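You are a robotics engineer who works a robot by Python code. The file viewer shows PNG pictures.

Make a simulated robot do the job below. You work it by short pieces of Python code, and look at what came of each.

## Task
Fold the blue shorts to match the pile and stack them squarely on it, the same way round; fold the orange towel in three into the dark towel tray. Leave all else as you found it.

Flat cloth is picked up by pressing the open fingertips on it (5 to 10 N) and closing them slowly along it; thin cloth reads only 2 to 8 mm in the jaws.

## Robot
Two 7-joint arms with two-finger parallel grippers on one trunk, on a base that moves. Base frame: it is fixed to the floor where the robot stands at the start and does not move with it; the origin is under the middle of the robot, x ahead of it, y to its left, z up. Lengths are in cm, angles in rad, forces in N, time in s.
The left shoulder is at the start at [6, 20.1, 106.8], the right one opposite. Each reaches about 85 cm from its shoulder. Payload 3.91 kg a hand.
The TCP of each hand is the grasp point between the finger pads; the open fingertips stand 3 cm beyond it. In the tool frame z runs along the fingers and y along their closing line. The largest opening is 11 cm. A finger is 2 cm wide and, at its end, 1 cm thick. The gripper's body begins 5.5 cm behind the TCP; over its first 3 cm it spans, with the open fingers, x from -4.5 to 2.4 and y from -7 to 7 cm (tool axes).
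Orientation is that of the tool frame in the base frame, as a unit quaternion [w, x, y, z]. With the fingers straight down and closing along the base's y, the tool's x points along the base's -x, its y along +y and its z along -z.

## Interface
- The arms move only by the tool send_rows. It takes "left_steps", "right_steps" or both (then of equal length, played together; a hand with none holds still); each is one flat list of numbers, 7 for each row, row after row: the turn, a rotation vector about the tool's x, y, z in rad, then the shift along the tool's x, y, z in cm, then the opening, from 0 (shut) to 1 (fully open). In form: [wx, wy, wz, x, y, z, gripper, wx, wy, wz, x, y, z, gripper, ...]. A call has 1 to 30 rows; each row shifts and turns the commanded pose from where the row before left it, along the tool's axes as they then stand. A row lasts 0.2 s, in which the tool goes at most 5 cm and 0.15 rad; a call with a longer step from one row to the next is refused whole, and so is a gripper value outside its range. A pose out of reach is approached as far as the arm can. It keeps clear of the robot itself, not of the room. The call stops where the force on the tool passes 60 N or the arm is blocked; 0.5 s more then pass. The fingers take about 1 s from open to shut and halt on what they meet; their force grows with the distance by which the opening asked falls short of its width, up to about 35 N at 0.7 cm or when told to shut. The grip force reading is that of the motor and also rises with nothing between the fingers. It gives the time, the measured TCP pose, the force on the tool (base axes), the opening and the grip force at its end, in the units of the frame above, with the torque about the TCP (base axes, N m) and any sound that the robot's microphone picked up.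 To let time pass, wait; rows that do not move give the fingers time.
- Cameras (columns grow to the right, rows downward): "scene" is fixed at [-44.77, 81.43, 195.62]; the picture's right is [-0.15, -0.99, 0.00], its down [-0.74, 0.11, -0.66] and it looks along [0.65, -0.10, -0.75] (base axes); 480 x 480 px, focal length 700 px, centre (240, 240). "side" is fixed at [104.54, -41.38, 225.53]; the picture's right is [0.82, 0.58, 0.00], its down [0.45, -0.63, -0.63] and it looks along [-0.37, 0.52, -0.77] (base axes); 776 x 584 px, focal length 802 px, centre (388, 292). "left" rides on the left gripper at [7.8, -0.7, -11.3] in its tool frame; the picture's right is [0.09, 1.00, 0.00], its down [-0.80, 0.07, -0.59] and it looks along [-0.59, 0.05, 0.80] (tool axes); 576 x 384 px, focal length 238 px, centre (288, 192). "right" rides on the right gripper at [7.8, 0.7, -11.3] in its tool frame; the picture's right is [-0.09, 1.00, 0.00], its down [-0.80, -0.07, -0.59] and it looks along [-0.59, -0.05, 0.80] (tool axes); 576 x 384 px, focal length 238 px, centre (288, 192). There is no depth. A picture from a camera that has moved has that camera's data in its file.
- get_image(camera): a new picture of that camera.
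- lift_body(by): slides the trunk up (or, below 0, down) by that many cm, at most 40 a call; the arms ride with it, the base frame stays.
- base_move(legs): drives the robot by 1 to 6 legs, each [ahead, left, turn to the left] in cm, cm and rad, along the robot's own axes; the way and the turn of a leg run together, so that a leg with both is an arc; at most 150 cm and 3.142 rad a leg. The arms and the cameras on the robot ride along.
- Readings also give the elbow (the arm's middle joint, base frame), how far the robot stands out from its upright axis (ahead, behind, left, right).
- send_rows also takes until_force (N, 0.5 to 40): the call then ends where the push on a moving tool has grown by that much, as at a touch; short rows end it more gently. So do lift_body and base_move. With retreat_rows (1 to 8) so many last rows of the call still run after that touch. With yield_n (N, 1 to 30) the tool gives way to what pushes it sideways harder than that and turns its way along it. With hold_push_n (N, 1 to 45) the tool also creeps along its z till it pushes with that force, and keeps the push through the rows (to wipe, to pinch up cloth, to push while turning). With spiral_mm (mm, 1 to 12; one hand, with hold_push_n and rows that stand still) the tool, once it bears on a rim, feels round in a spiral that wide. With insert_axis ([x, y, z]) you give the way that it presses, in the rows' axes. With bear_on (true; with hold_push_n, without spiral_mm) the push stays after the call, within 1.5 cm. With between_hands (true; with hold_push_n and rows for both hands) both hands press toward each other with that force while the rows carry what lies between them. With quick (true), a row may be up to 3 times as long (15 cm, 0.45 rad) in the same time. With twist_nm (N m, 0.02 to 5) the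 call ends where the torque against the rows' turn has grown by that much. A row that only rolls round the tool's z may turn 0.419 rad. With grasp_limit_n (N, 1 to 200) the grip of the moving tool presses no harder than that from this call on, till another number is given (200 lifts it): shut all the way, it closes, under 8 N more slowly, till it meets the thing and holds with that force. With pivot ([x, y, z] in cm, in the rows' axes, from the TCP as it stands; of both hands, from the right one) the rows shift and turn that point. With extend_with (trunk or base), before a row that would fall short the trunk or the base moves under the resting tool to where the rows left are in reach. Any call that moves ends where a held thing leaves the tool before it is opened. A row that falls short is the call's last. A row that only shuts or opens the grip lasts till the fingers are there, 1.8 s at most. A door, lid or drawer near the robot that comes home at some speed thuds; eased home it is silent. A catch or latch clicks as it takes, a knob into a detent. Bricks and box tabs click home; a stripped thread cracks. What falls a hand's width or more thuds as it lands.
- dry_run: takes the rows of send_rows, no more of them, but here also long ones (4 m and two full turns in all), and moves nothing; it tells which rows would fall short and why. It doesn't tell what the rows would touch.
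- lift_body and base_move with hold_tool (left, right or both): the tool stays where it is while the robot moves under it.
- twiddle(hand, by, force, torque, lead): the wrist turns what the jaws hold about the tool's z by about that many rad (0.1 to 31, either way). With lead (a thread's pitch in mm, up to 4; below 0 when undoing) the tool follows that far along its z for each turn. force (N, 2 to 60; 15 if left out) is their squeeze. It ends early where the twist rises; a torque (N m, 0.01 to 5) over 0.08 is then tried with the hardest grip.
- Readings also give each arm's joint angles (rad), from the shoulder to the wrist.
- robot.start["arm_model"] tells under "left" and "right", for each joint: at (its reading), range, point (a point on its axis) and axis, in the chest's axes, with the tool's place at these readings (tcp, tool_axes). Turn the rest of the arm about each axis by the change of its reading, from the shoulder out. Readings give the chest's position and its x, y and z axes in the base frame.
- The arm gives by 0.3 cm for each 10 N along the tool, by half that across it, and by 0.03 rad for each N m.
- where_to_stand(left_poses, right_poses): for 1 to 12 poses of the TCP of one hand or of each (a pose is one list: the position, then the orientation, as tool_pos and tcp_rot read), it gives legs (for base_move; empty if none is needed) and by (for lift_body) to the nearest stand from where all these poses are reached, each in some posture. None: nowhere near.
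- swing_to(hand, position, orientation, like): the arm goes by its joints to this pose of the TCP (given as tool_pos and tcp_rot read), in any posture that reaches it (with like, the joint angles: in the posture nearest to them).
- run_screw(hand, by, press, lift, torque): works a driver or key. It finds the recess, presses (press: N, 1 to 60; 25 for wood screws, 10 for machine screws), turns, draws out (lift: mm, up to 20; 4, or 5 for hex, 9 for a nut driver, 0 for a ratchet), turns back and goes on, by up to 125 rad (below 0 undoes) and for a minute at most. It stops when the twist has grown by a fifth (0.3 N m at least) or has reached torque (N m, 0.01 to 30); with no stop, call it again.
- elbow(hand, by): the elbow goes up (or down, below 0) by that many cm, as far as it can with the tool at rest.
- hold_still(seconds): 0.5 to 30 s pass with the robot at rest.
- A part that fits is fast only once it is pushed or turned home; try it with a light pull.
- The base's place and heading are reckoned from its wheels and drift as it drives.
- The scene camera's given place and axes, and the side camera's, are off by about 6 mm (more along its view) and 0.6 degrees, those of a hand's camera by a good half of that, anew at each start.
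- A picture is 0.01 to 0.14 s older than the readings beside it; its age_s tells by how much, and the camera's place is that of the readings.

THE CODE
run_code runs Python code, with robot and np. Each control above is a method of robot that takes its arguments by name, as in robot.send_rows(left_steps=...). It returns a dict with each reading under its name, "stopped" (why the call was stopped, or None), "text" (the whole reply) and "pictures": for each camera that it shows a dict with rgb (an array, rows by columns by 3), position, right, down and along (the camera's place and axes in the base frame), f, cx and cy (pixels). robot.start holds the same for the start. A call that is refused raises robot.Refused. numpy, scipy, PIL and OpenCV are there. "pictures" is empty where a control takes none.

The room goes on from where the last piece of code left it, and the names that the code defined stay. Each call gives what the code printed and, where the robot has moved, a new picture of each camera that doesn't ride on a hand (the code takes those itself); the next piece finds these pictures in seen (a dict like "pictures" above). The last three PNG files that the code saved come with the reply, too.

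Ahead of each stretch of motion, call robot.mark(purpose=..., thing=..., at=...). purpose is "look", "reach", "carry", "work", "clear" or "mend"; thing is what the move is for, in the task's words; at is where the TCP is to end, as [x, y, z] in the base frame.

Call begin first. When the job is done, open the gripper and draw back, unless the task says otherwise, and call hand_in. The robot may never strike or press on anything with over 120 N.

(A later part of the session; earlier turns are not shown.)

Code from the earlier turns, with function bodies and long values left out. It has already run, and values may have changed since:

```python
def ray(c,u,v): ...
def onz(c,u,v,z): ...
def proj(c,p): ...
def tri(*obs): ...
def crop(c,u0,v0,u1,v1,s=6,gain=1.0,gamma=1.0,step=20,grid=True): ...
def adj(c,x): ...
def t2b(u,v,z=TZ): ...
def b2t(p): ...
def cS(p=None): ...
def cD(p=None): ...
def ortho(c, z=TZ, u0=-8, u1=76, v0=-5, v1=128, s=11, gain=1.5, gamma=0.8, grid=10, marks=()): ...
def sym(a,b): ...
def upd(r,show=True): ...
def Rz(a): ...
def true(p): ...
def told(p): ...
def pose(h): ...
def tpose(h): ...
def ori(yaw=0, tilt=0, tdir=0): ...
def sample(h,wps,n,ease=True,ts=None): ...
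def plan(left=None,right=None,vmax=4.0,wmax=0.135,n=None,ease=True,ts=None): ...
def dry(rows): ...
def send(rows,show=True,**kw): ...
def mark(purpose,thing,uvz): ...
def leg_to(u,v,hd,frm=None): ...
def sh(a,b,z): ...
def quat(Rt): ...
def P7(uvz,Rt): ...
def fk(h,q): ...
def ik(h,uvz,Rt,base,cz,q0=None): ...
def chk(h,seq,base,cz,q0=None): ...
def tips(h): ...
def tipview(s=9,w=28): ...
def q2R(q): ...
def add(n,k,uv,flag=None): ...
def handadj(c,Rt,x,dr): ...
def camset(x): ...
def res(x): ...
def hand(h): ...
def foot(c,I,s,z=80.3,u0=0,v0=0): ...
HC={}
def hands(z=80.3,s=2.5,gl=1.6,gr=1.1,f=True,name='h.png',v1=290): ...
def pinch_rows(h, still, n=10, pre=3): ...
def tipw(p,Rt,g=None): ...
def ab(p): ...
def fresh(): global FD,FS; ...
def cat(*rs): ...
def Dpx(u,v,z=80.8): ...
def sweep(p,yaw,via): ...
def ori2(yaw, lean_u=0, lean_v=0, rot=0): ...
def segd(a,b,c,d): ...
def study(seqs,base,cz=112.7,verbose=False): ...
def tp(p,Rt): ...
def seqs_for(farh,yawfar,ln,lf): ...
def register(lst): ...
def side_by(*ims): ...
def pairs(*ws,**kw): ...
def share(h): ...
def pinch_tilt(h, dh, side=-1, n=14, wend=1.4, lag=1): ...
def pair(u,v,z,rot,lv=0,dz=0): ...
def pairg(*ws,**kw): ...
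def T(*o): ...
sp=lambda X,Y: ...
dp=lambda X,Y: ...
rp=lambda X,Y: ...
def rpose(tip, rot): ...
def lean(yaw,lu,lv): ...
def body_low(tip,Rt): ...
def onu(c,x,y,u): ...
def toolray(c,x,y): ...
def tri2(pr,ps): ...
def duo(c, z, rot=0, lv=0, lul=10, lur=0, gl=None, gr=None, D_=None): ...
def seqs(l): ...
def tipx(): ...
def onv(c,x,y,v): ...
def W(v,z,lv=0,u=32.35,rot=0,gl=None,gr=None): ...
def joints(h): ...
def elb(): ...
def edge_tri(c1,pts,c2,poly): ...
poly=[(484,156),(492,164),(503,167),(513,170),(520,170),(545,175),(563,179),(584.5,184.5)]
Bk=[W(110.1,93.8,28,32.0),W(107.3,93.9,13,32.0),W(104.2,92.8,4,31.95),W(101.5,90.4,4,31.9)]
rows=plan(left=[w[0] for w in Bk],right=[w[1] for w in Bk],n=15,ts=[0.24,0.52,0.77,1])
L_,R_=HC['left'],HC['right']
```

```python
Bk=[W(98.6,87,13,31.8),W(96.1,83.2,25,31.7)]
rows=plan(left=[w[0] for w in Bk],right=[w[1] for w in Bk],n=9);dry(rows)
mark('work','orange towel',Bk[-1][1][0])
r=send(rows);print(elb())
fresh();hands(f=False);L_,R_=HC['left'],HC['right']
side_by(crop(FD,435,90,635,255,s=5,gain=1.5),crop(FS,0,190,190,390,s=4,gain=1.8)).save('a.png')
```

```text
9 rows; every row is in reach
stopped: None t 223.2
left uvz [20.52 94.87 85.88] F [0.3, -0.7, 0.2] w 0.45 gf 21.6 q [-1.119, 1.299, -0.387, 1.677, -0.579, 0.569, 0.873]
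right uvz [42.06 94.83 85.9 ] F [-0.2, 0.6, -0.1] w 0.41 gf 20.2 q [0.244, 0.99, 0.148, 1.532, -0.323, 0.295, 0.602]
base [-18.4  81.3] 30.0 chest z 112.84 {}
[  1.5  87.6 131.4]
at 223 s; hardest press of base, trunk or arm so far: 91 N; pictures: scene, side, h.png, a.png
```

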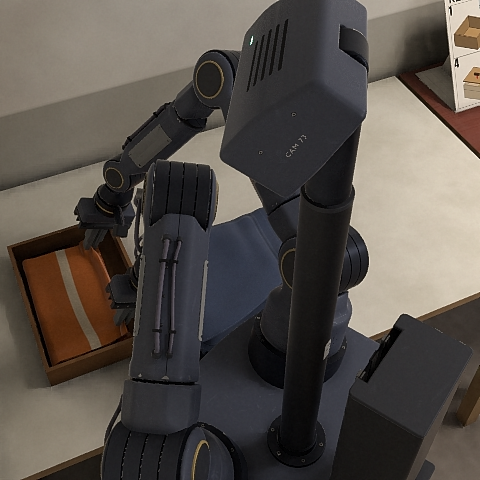

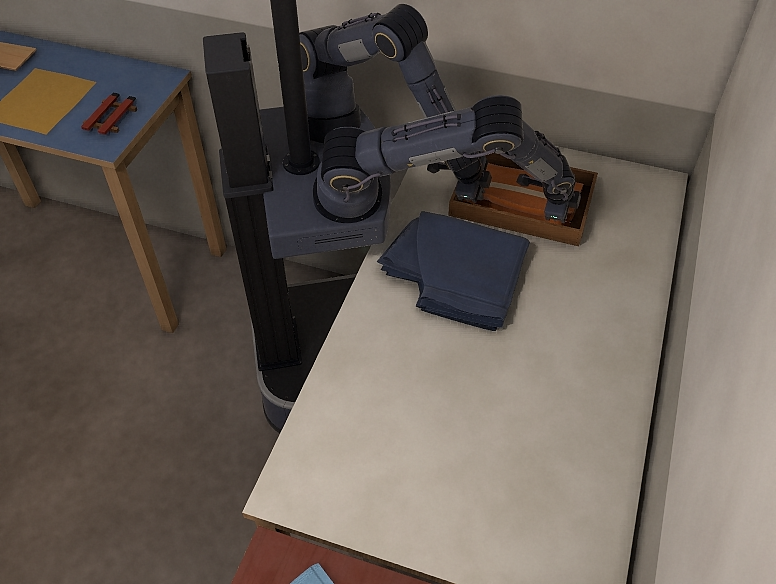

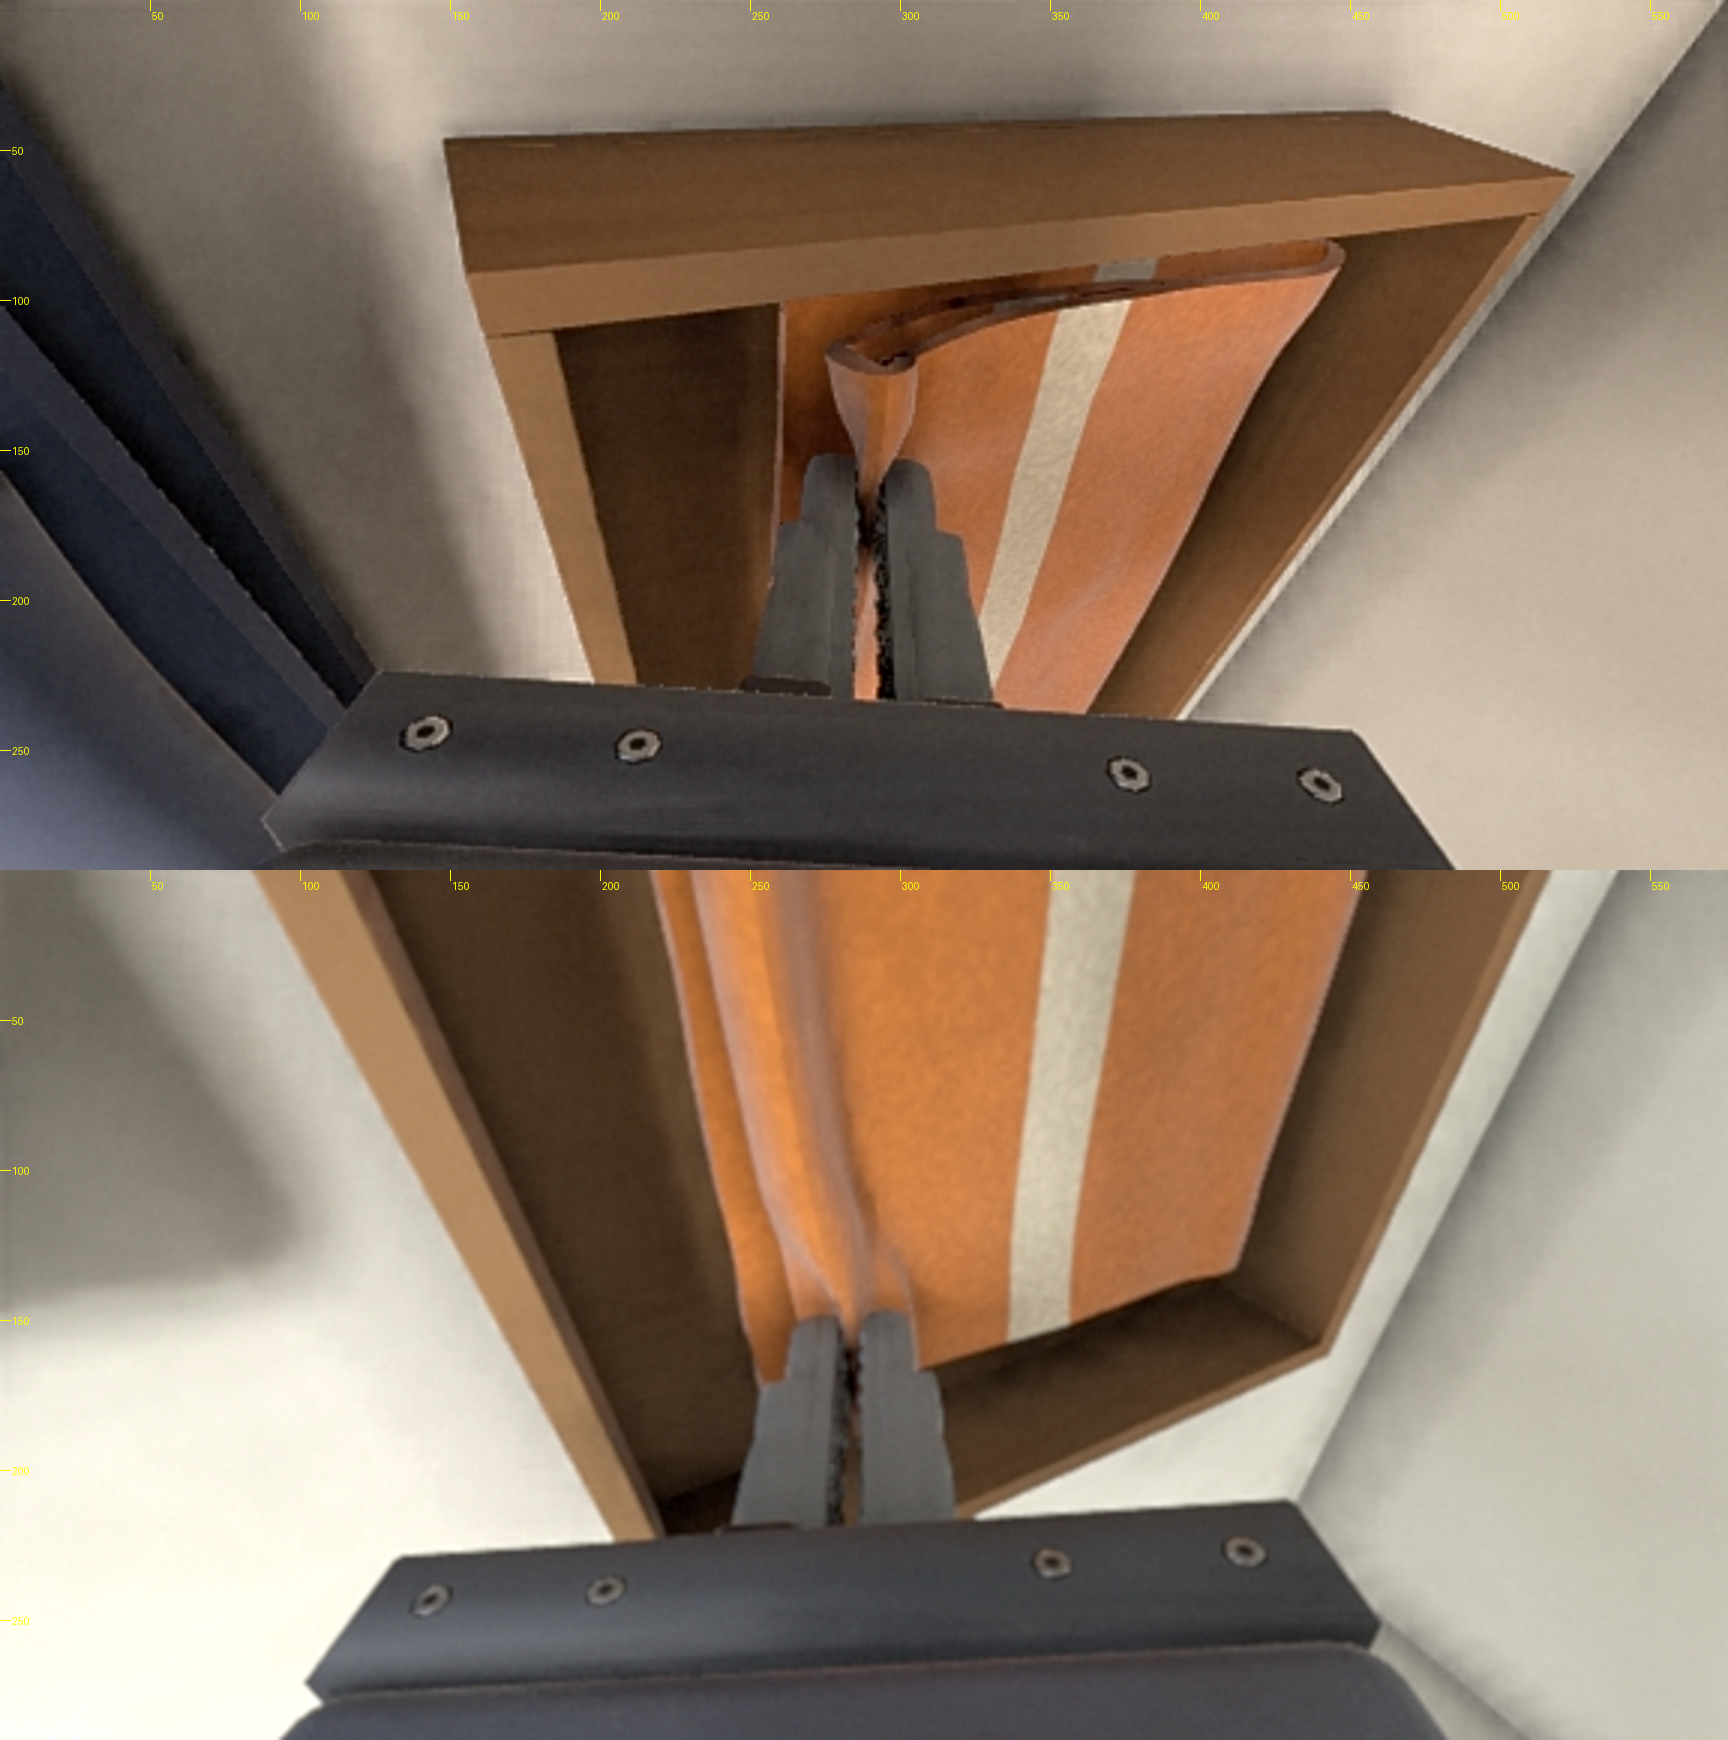

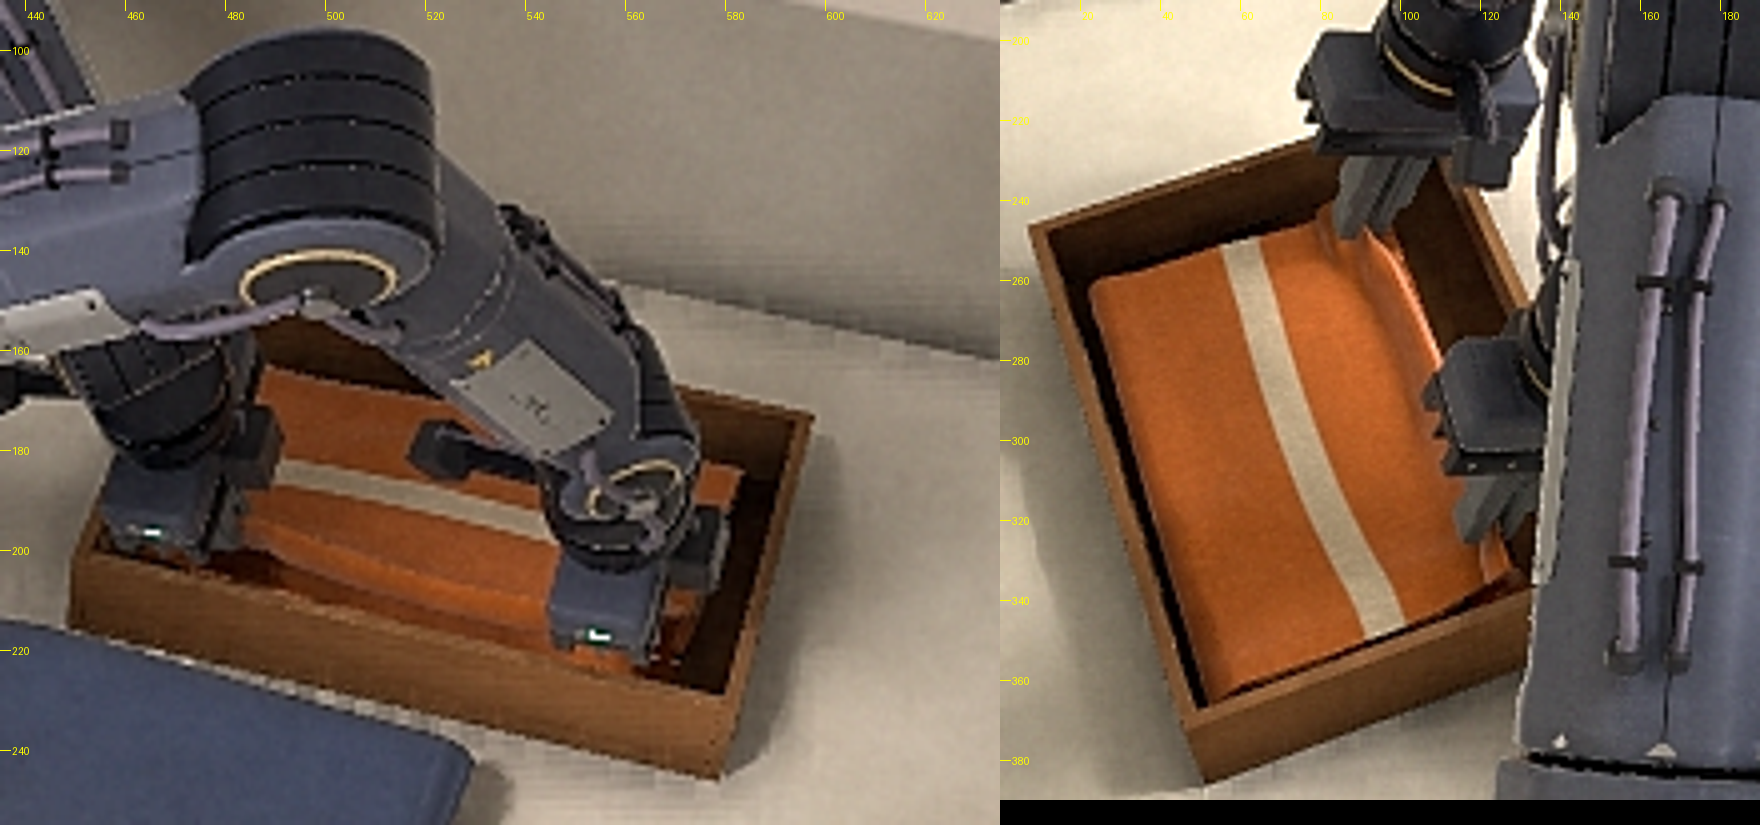

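```python
g=0.3
Bk=[W(96.1,83.3,25,31.7,0,0.2,0.2),W(96.0,83.8,25,31.7,0,g,g),W(94.8,85.6,22,31.7,0,g,g),W(94.6,91,14,31.0,0,0.45,0.45),W(95,99,5,29.5,0,0.7,0.7)]
rows=plan(left=[w[0] for w in Bk],right=[w[1] for w in Bk],n=18,ts=[0.17,0.36,0.55,0.76,1],ease=False);dry(rows)
mark('clear','orange towel',Bk[-1][1][0])
r=send(rows);print(elb())
fresh();hands(f=False);L_,R_=HC['left'],HC['right']
side_by(crop(FD,435,120,615,255,s=5,gain=1.5),crop(FS,0,190,190,390,s=4,gain=1.8)).save('a.png')
```

```text
18 rows; every row is in reach
stopped: None t 227.7
left uvz [ 18.18  94.76 101.97] F [-0.1, 0.3, 0.2] w 7.67 gf 0.0 q [-0.904, 0.712, -0.161, 1.841, -0.419, 0.728, 0.545]
right uvz [ 39.81  94.8  101.93] F [-0.2, 0.6, 0.4] w 7.72 gf 0.0 q [-0.171, 0.712, -0.068, 1.461, -0.412, 0.881, 0.873]
base [-18.4  81.3] 30.0 chest z 112.75 {}
[ -7.4 101.9 142.7]
at 228 s; hardest press of base, trunk or arm so far: 91 N; pictures: scene, side, h.png, a.png
```

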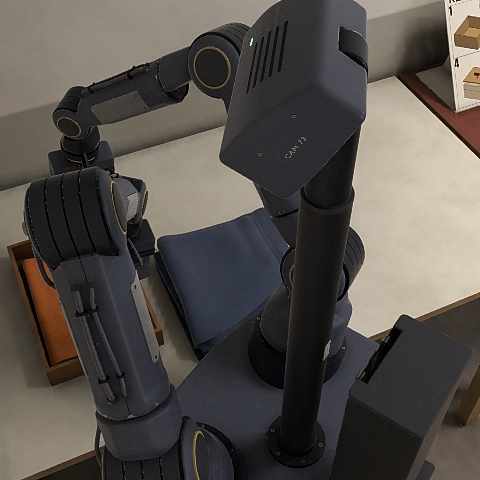

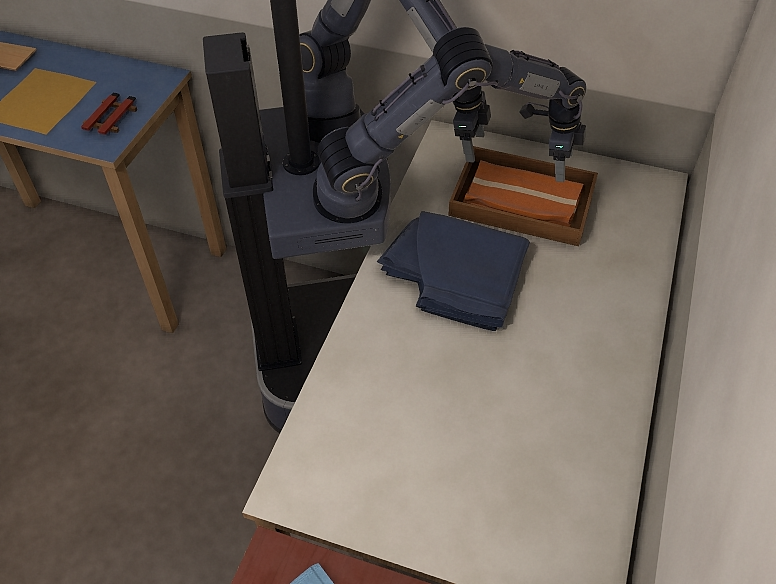

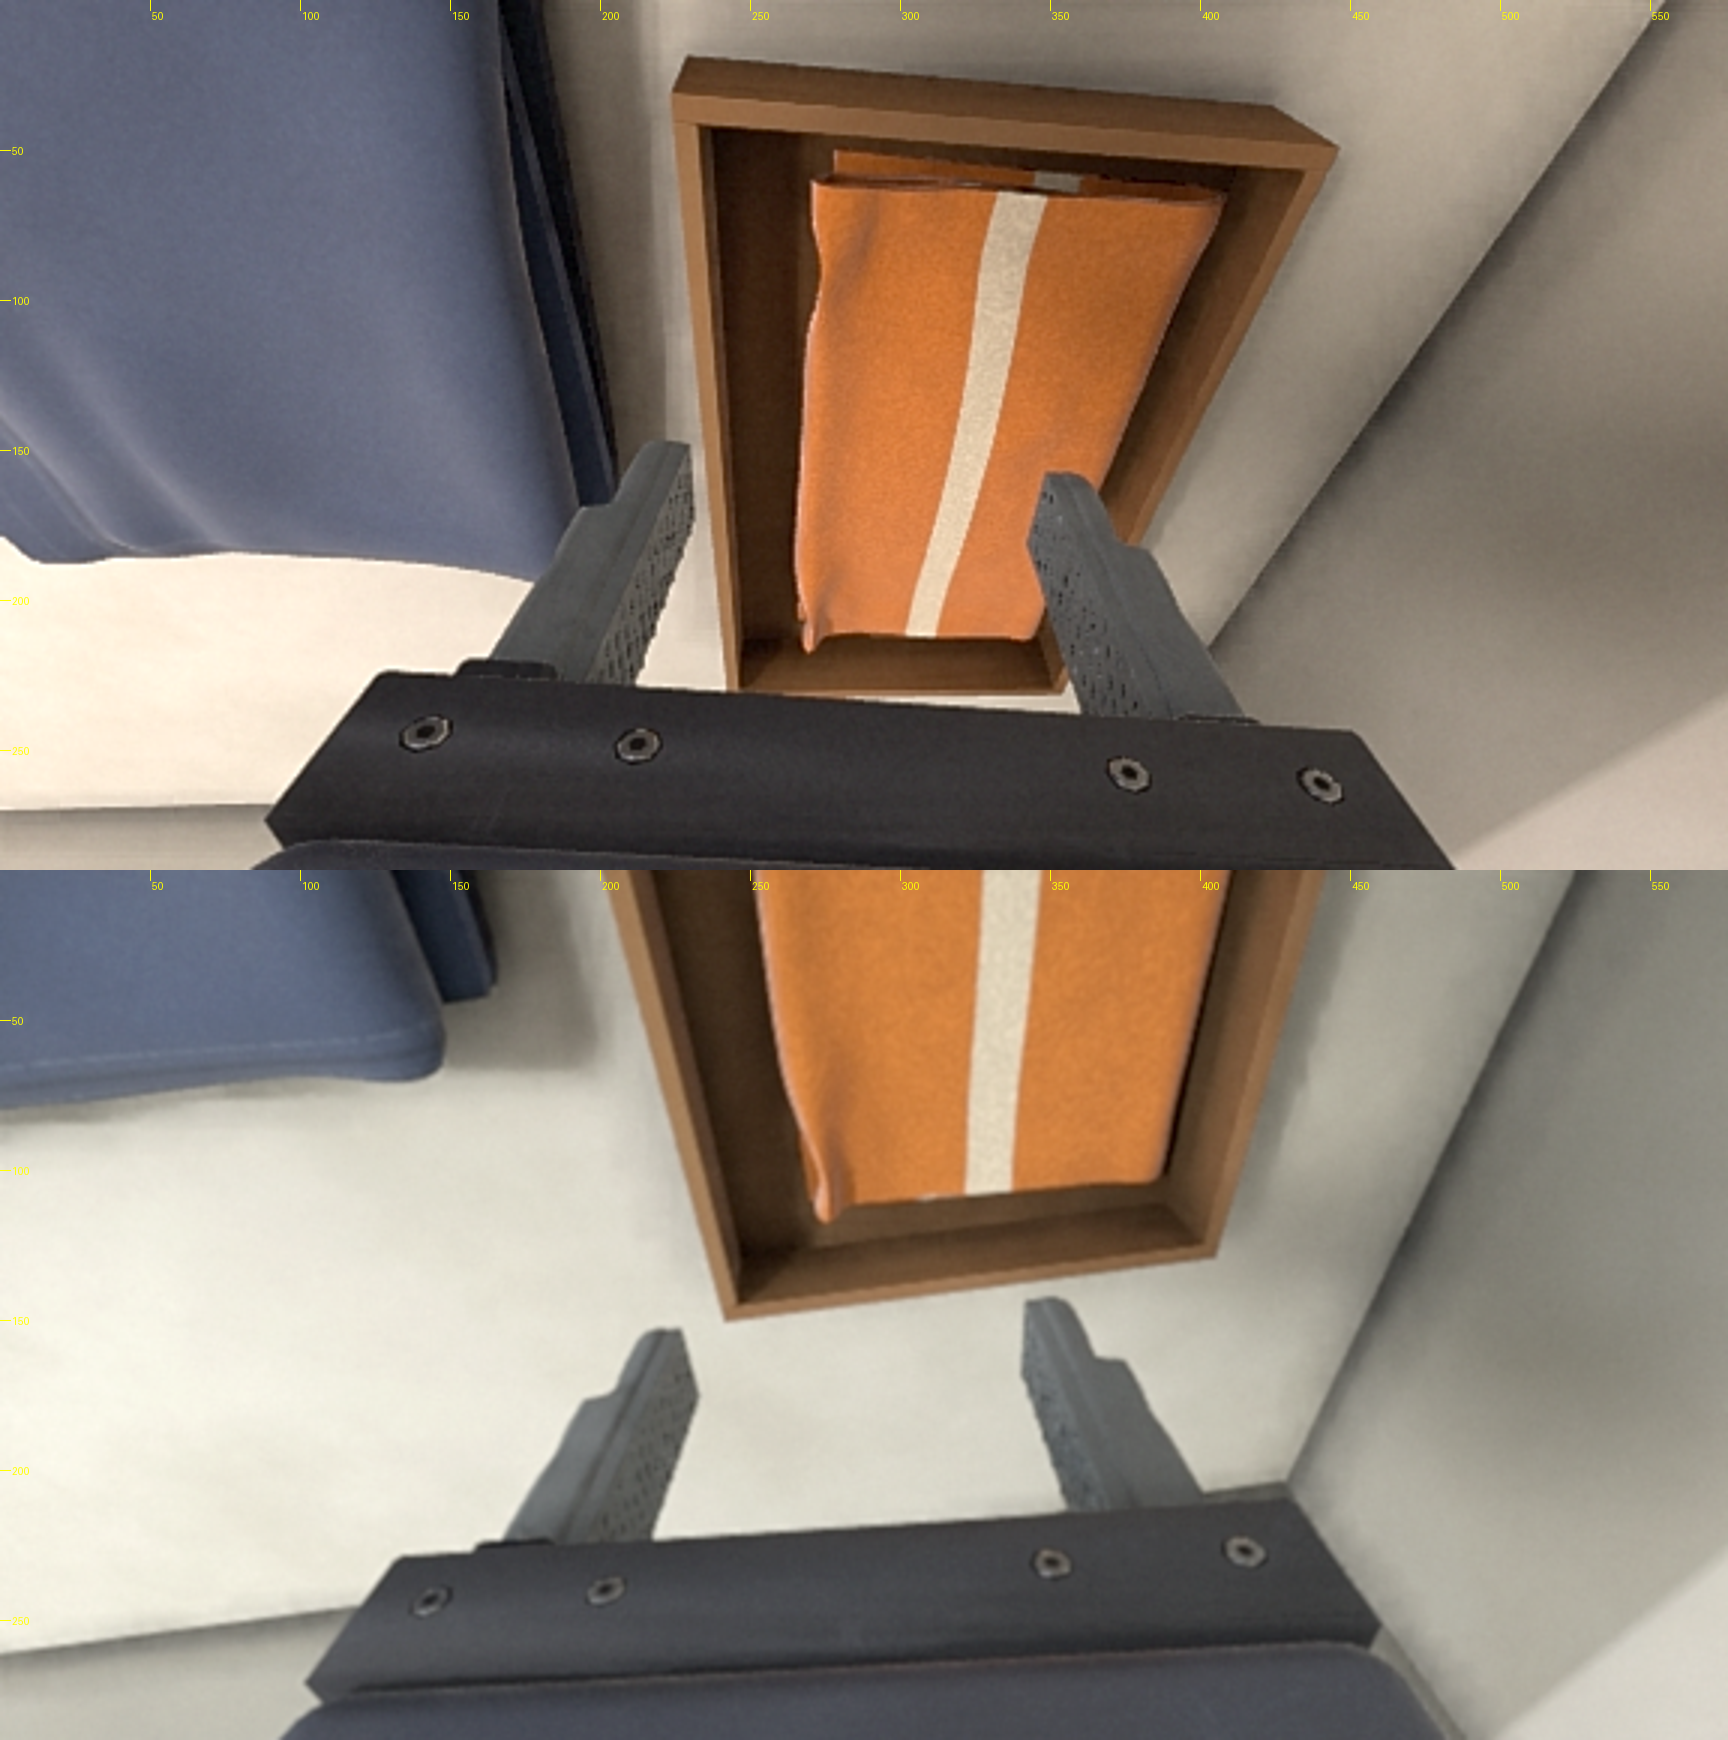

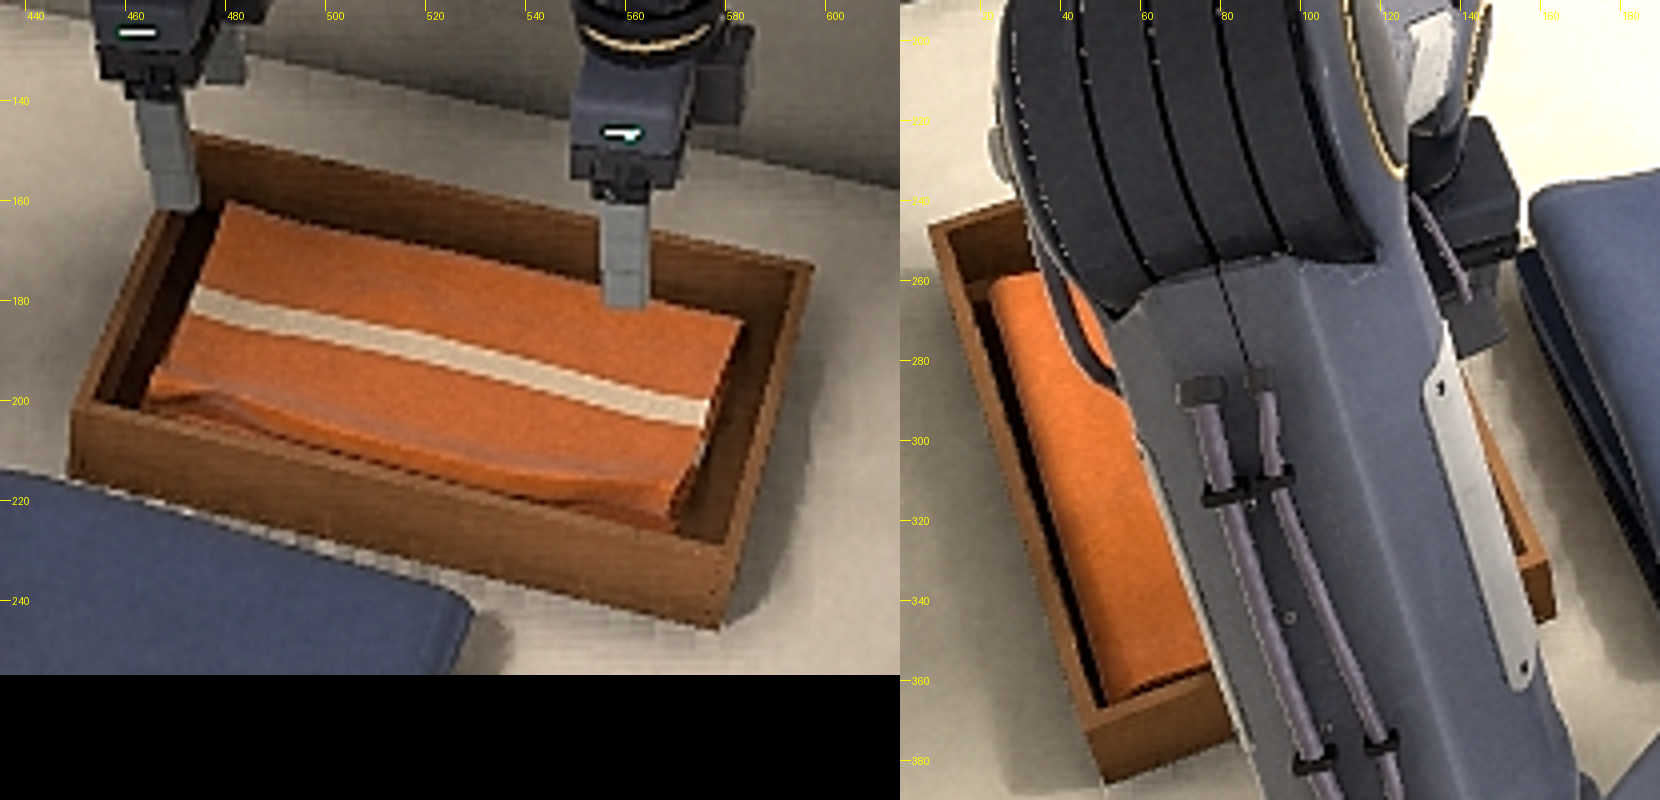

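```python
L_,R_=HC['left'],HC['right']
print('ridge far tip',T((L_,269.5,217),(R_,275,117),(FD,569.5,216.5)))
print('ridge near tip',T((L_,270.5,60),(FD,465,195)))
print('fold far',T((L_,344,212.5),(R_,386,103.5),(FD,583.5,184)))
print('fold near',T((L_,407.5,68),(FD,480,160),(FS,52.5,365.5)))
print('stripe far',T((L_,306.5,211.5),(R_,329.5,107.5),(FD,576.5,202.5)),'near',T((L_,340,64.5),(FD,473.5,179.5)))
print('bottom end near',b2t(onz(L_,278,50,81.1)).round(1))
poly=[(465,195),(476,195.5),(490,199.5),(510,206),(535,212.5),(555,216),(569.5,216.5)]
edge_tri(L_,[(273.5,88),(269,115),(267,150),(265,185)],FD,poly)
side_by(ortho(L_,82,10,54,84,116,s=18,grid=5,gain=1.6),ortho(FD,82,10,54,84,116,s=18,grid=5,gain=1.6)).save('a.png')
side_by(crop(L_,255,40,420,110,s=7,gain=1.8,step=10),crop(R_,250,70,340,130,s=8,gain=1.5,step=10)).save('b.png')
crop(FD,365,195,545,345,s=7,gain=2.2).save('c.png')
```

```text
ridge far tip (array([44.7, 94.7, 84.2]), [(np.float64(0.4), np.float64(0.5)), (np.float64(-0.1), np.float64(-0.1)), (np.float64(-0.3), np.float64(0.3))])
ridge near tip (array([17.8, 94.2, 83.7]), [(np.float64(1.4), np.float64(3.4)), (np.float64(-1.3), np.float64(0.4))])
fold far (array([ 45.9, 109.9,  82.1]), [(np.float64(0.2), np.float64(-0.0)), (np.float64(-0.4), np.float64(0.1)), (np.float64(0.0), np.float64(-0.1))])
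fold near (array([ 18. , 110.7,  81.9]), [(np.float64(0.9), np.float64(0.3)), (np.float64(0.4), np.float64(-0.1)), (np.float64(0.8), np.float64(0.4))])
stripe far (array([ 45.3, 102.1,  82.3]), [(np.float64(0.5), np.float64(0.4)), (np.float64(-0.1), np.float64(0.4)), (np.float64(-0.4), np.float64(0.4))]) near (array([ 18.2, 102.2,  82.2]), [(np.float64(0.7), np.float64(1.6)), (np.float64(-0.6), np.float64(0.3))])
bottom end near [17.3 94.9 81.1]
(273.5, 88) [20.2 94.4 84.3] 0.2
(269, 115) [23.4 94.  84.7] 0.0
(267, 150) [29.  93.8 84.2] 0.0
(265, 185) [36.1 93.6 84. ] 0.1
at 228 s; hardest press of base, trunk or arm so far: 91 N; pictures: a.png, b.png, c.png
```

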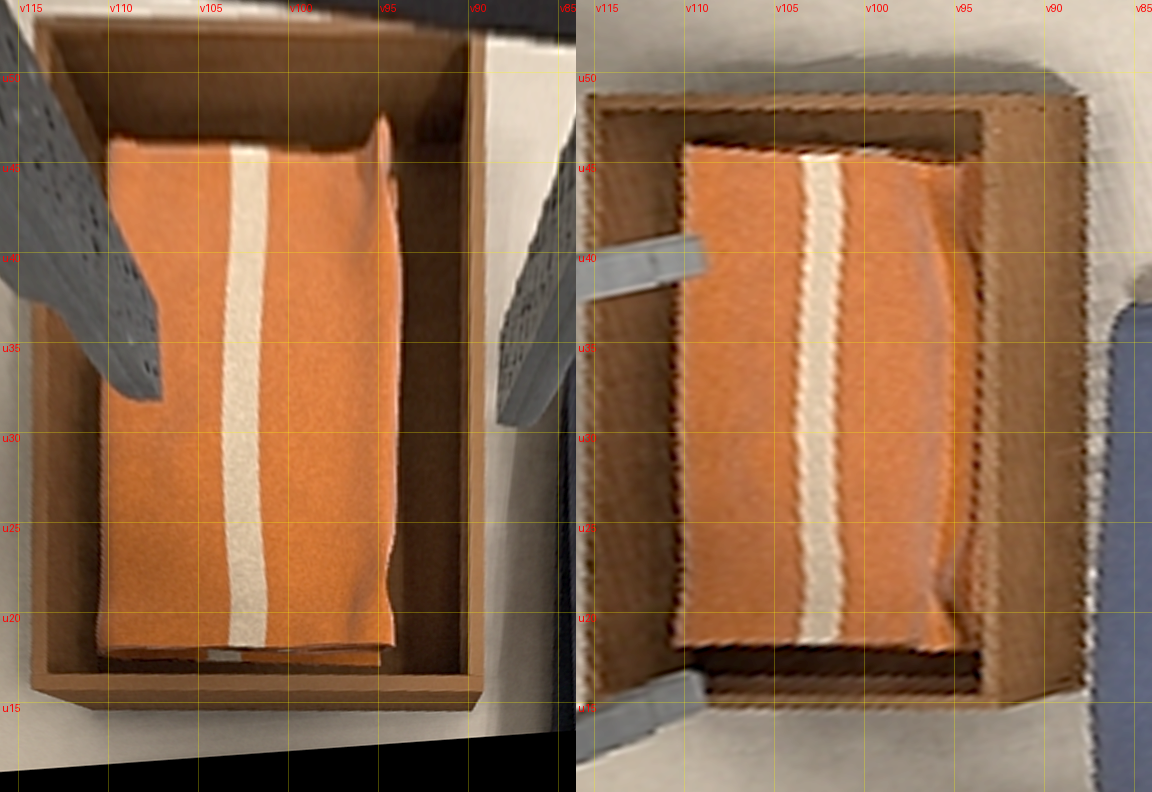

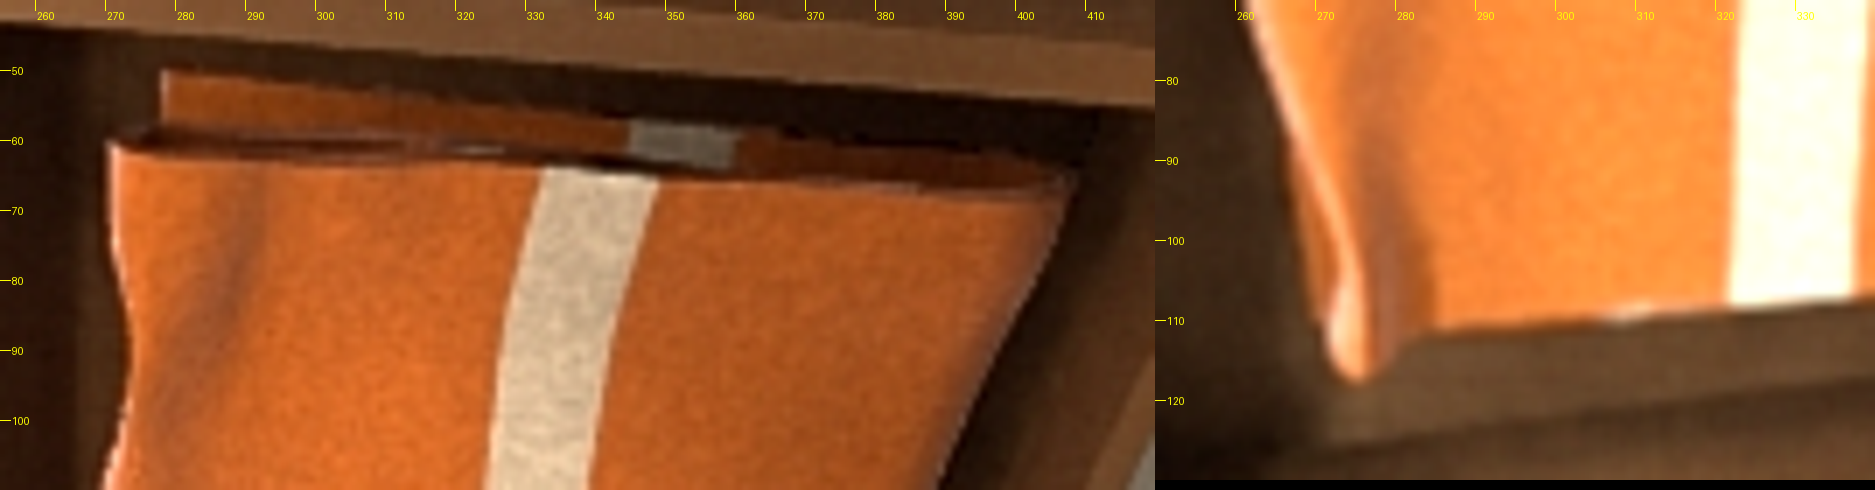

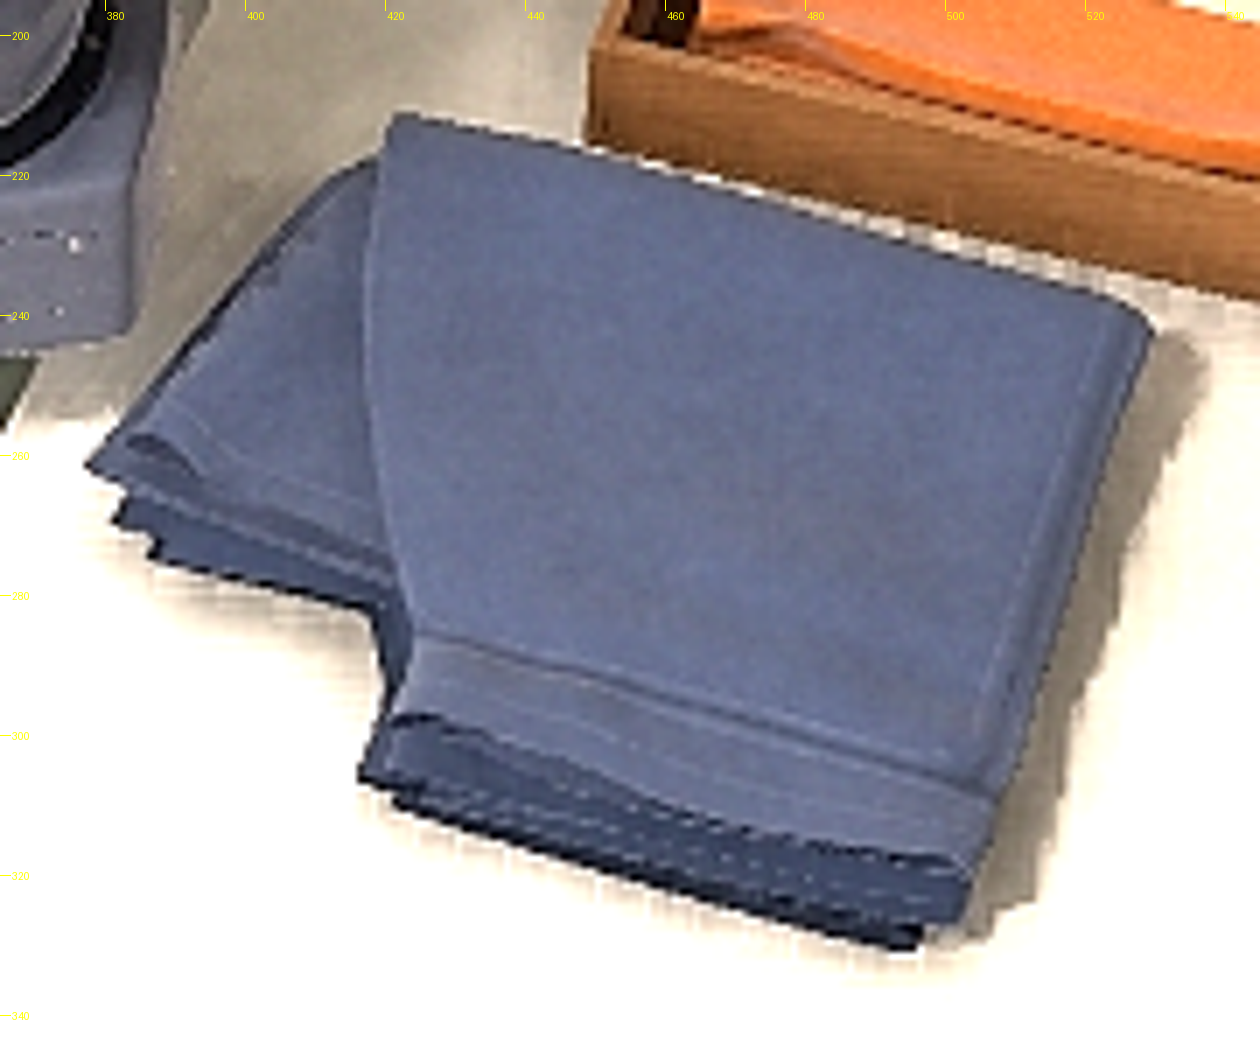

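```python
g=0.03
Bk=[W(97.0,88,0,31.7,0,g,g),W(96.9,83.6,0,31.7,0,g,g),W(94.8,82.7,0,31.7,0,g,g)]
rows=plan(left=[w[0] for w in Bk],right=[w[1] for w in Bk],n=13,ts=[0.45,0.72,1]);dry(rows)
mark('work','orange towel',W(94.4,81.6,0,31.7)[1][0])
r=send(rows,show=False);print(r['stopped'],elb())
Bk=[W(94.4,81.2,0,31.7)]
r=send(plan(left=[w[0] for w in Bk],right=[w[1] for w in Bk],n=5,ease=False),until_force=4)
r=send({h:np.array([[0,0,0,0,0,0,g]]*4) for h in('left','right')},hold_push_n=5)
hands(f=False,name='h0.png')
Bk=[W(94.6,85,0,31.5,0,0.05,0.05),W(95,92,2,31,0,0.3,0.3)]
mark('clear','orange towel',Bk[-1][1][0])
r=send(plan(left=[w[0] for w in Bk],right=[w[1] for w in Bk],n=6));print(elb())
fresh();hands(f=False);L_,R_=HC['left'],HC['right']
crop(FD,435,120,615,255,s=7,gain=1.5).save('a.png')
```

```text
13 rows; every row is in reach
None [  3.5  99.7 133.7]
stopped: stopped in row 5 (right hand): the force on the tool changed by as much as was asked; the commanded pose now lies on the row's line, as far along as the tool got t 232.8
left uvz [20.49 94.47 84.59] F [0.1, -0.3, 2.8] w 0.2 gf 0.0 q [-0.775, 1.155, -0.199, 1.773, -0.415, 0.291, 0.552]
right uvz [41.96 94.55 84.7 ] F [-0.9, 0.1, 3.1] w 0.31 gf 0.4 q [-0.113, 1.098, -0.171, 1.356, -0.475, 0.634, 0.918]
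base [-18.4  81.3] 30.0 chest z 112.74 {}
stopped: None t 233.9
left uvz [20.49 94.49 84.51] F [-0.2, -0.8, 4.4] w 0.2 gf 0.0 q [-0.775, 1.159, -0.199, 1.772, -0.417, 0.29, 0.55]
right uvz [41.96 94.55 84.65] F [-0.7, -0.4, 4.3] w 0.31 gf 0.4 q [-0.113, 1.1, -0.171, 1.354, -0.475, 0.632, 0.918]
base [-18.4  81.3] 30.0 chest z 112.75 {}
stopped: None t 235.4
left uvz [19.66 94.93 94.85] F [-0.4, 0.3, -0.3] w 3.31 gf 0.1 q [-0.834, 0.885, -0.176, 1.834, -0.4, 0.525, 0.515]
right uvz [41.3  94.93 94.77] F [-0.3, 0.9, 0.0] w 3.35 gf 0.0 q [-0.157, 0.88, -0.127, 1.408, -0.422, 0.791, 0.867]
base [-18.4  81.3] 30.0 chest z 112.74 {}
[ -2.3 101.  139.5]
at 235 s; hardest press of base, trunk or arm so far: 91 N; pictures: scene, side, h0.png, h.png, a.png
```

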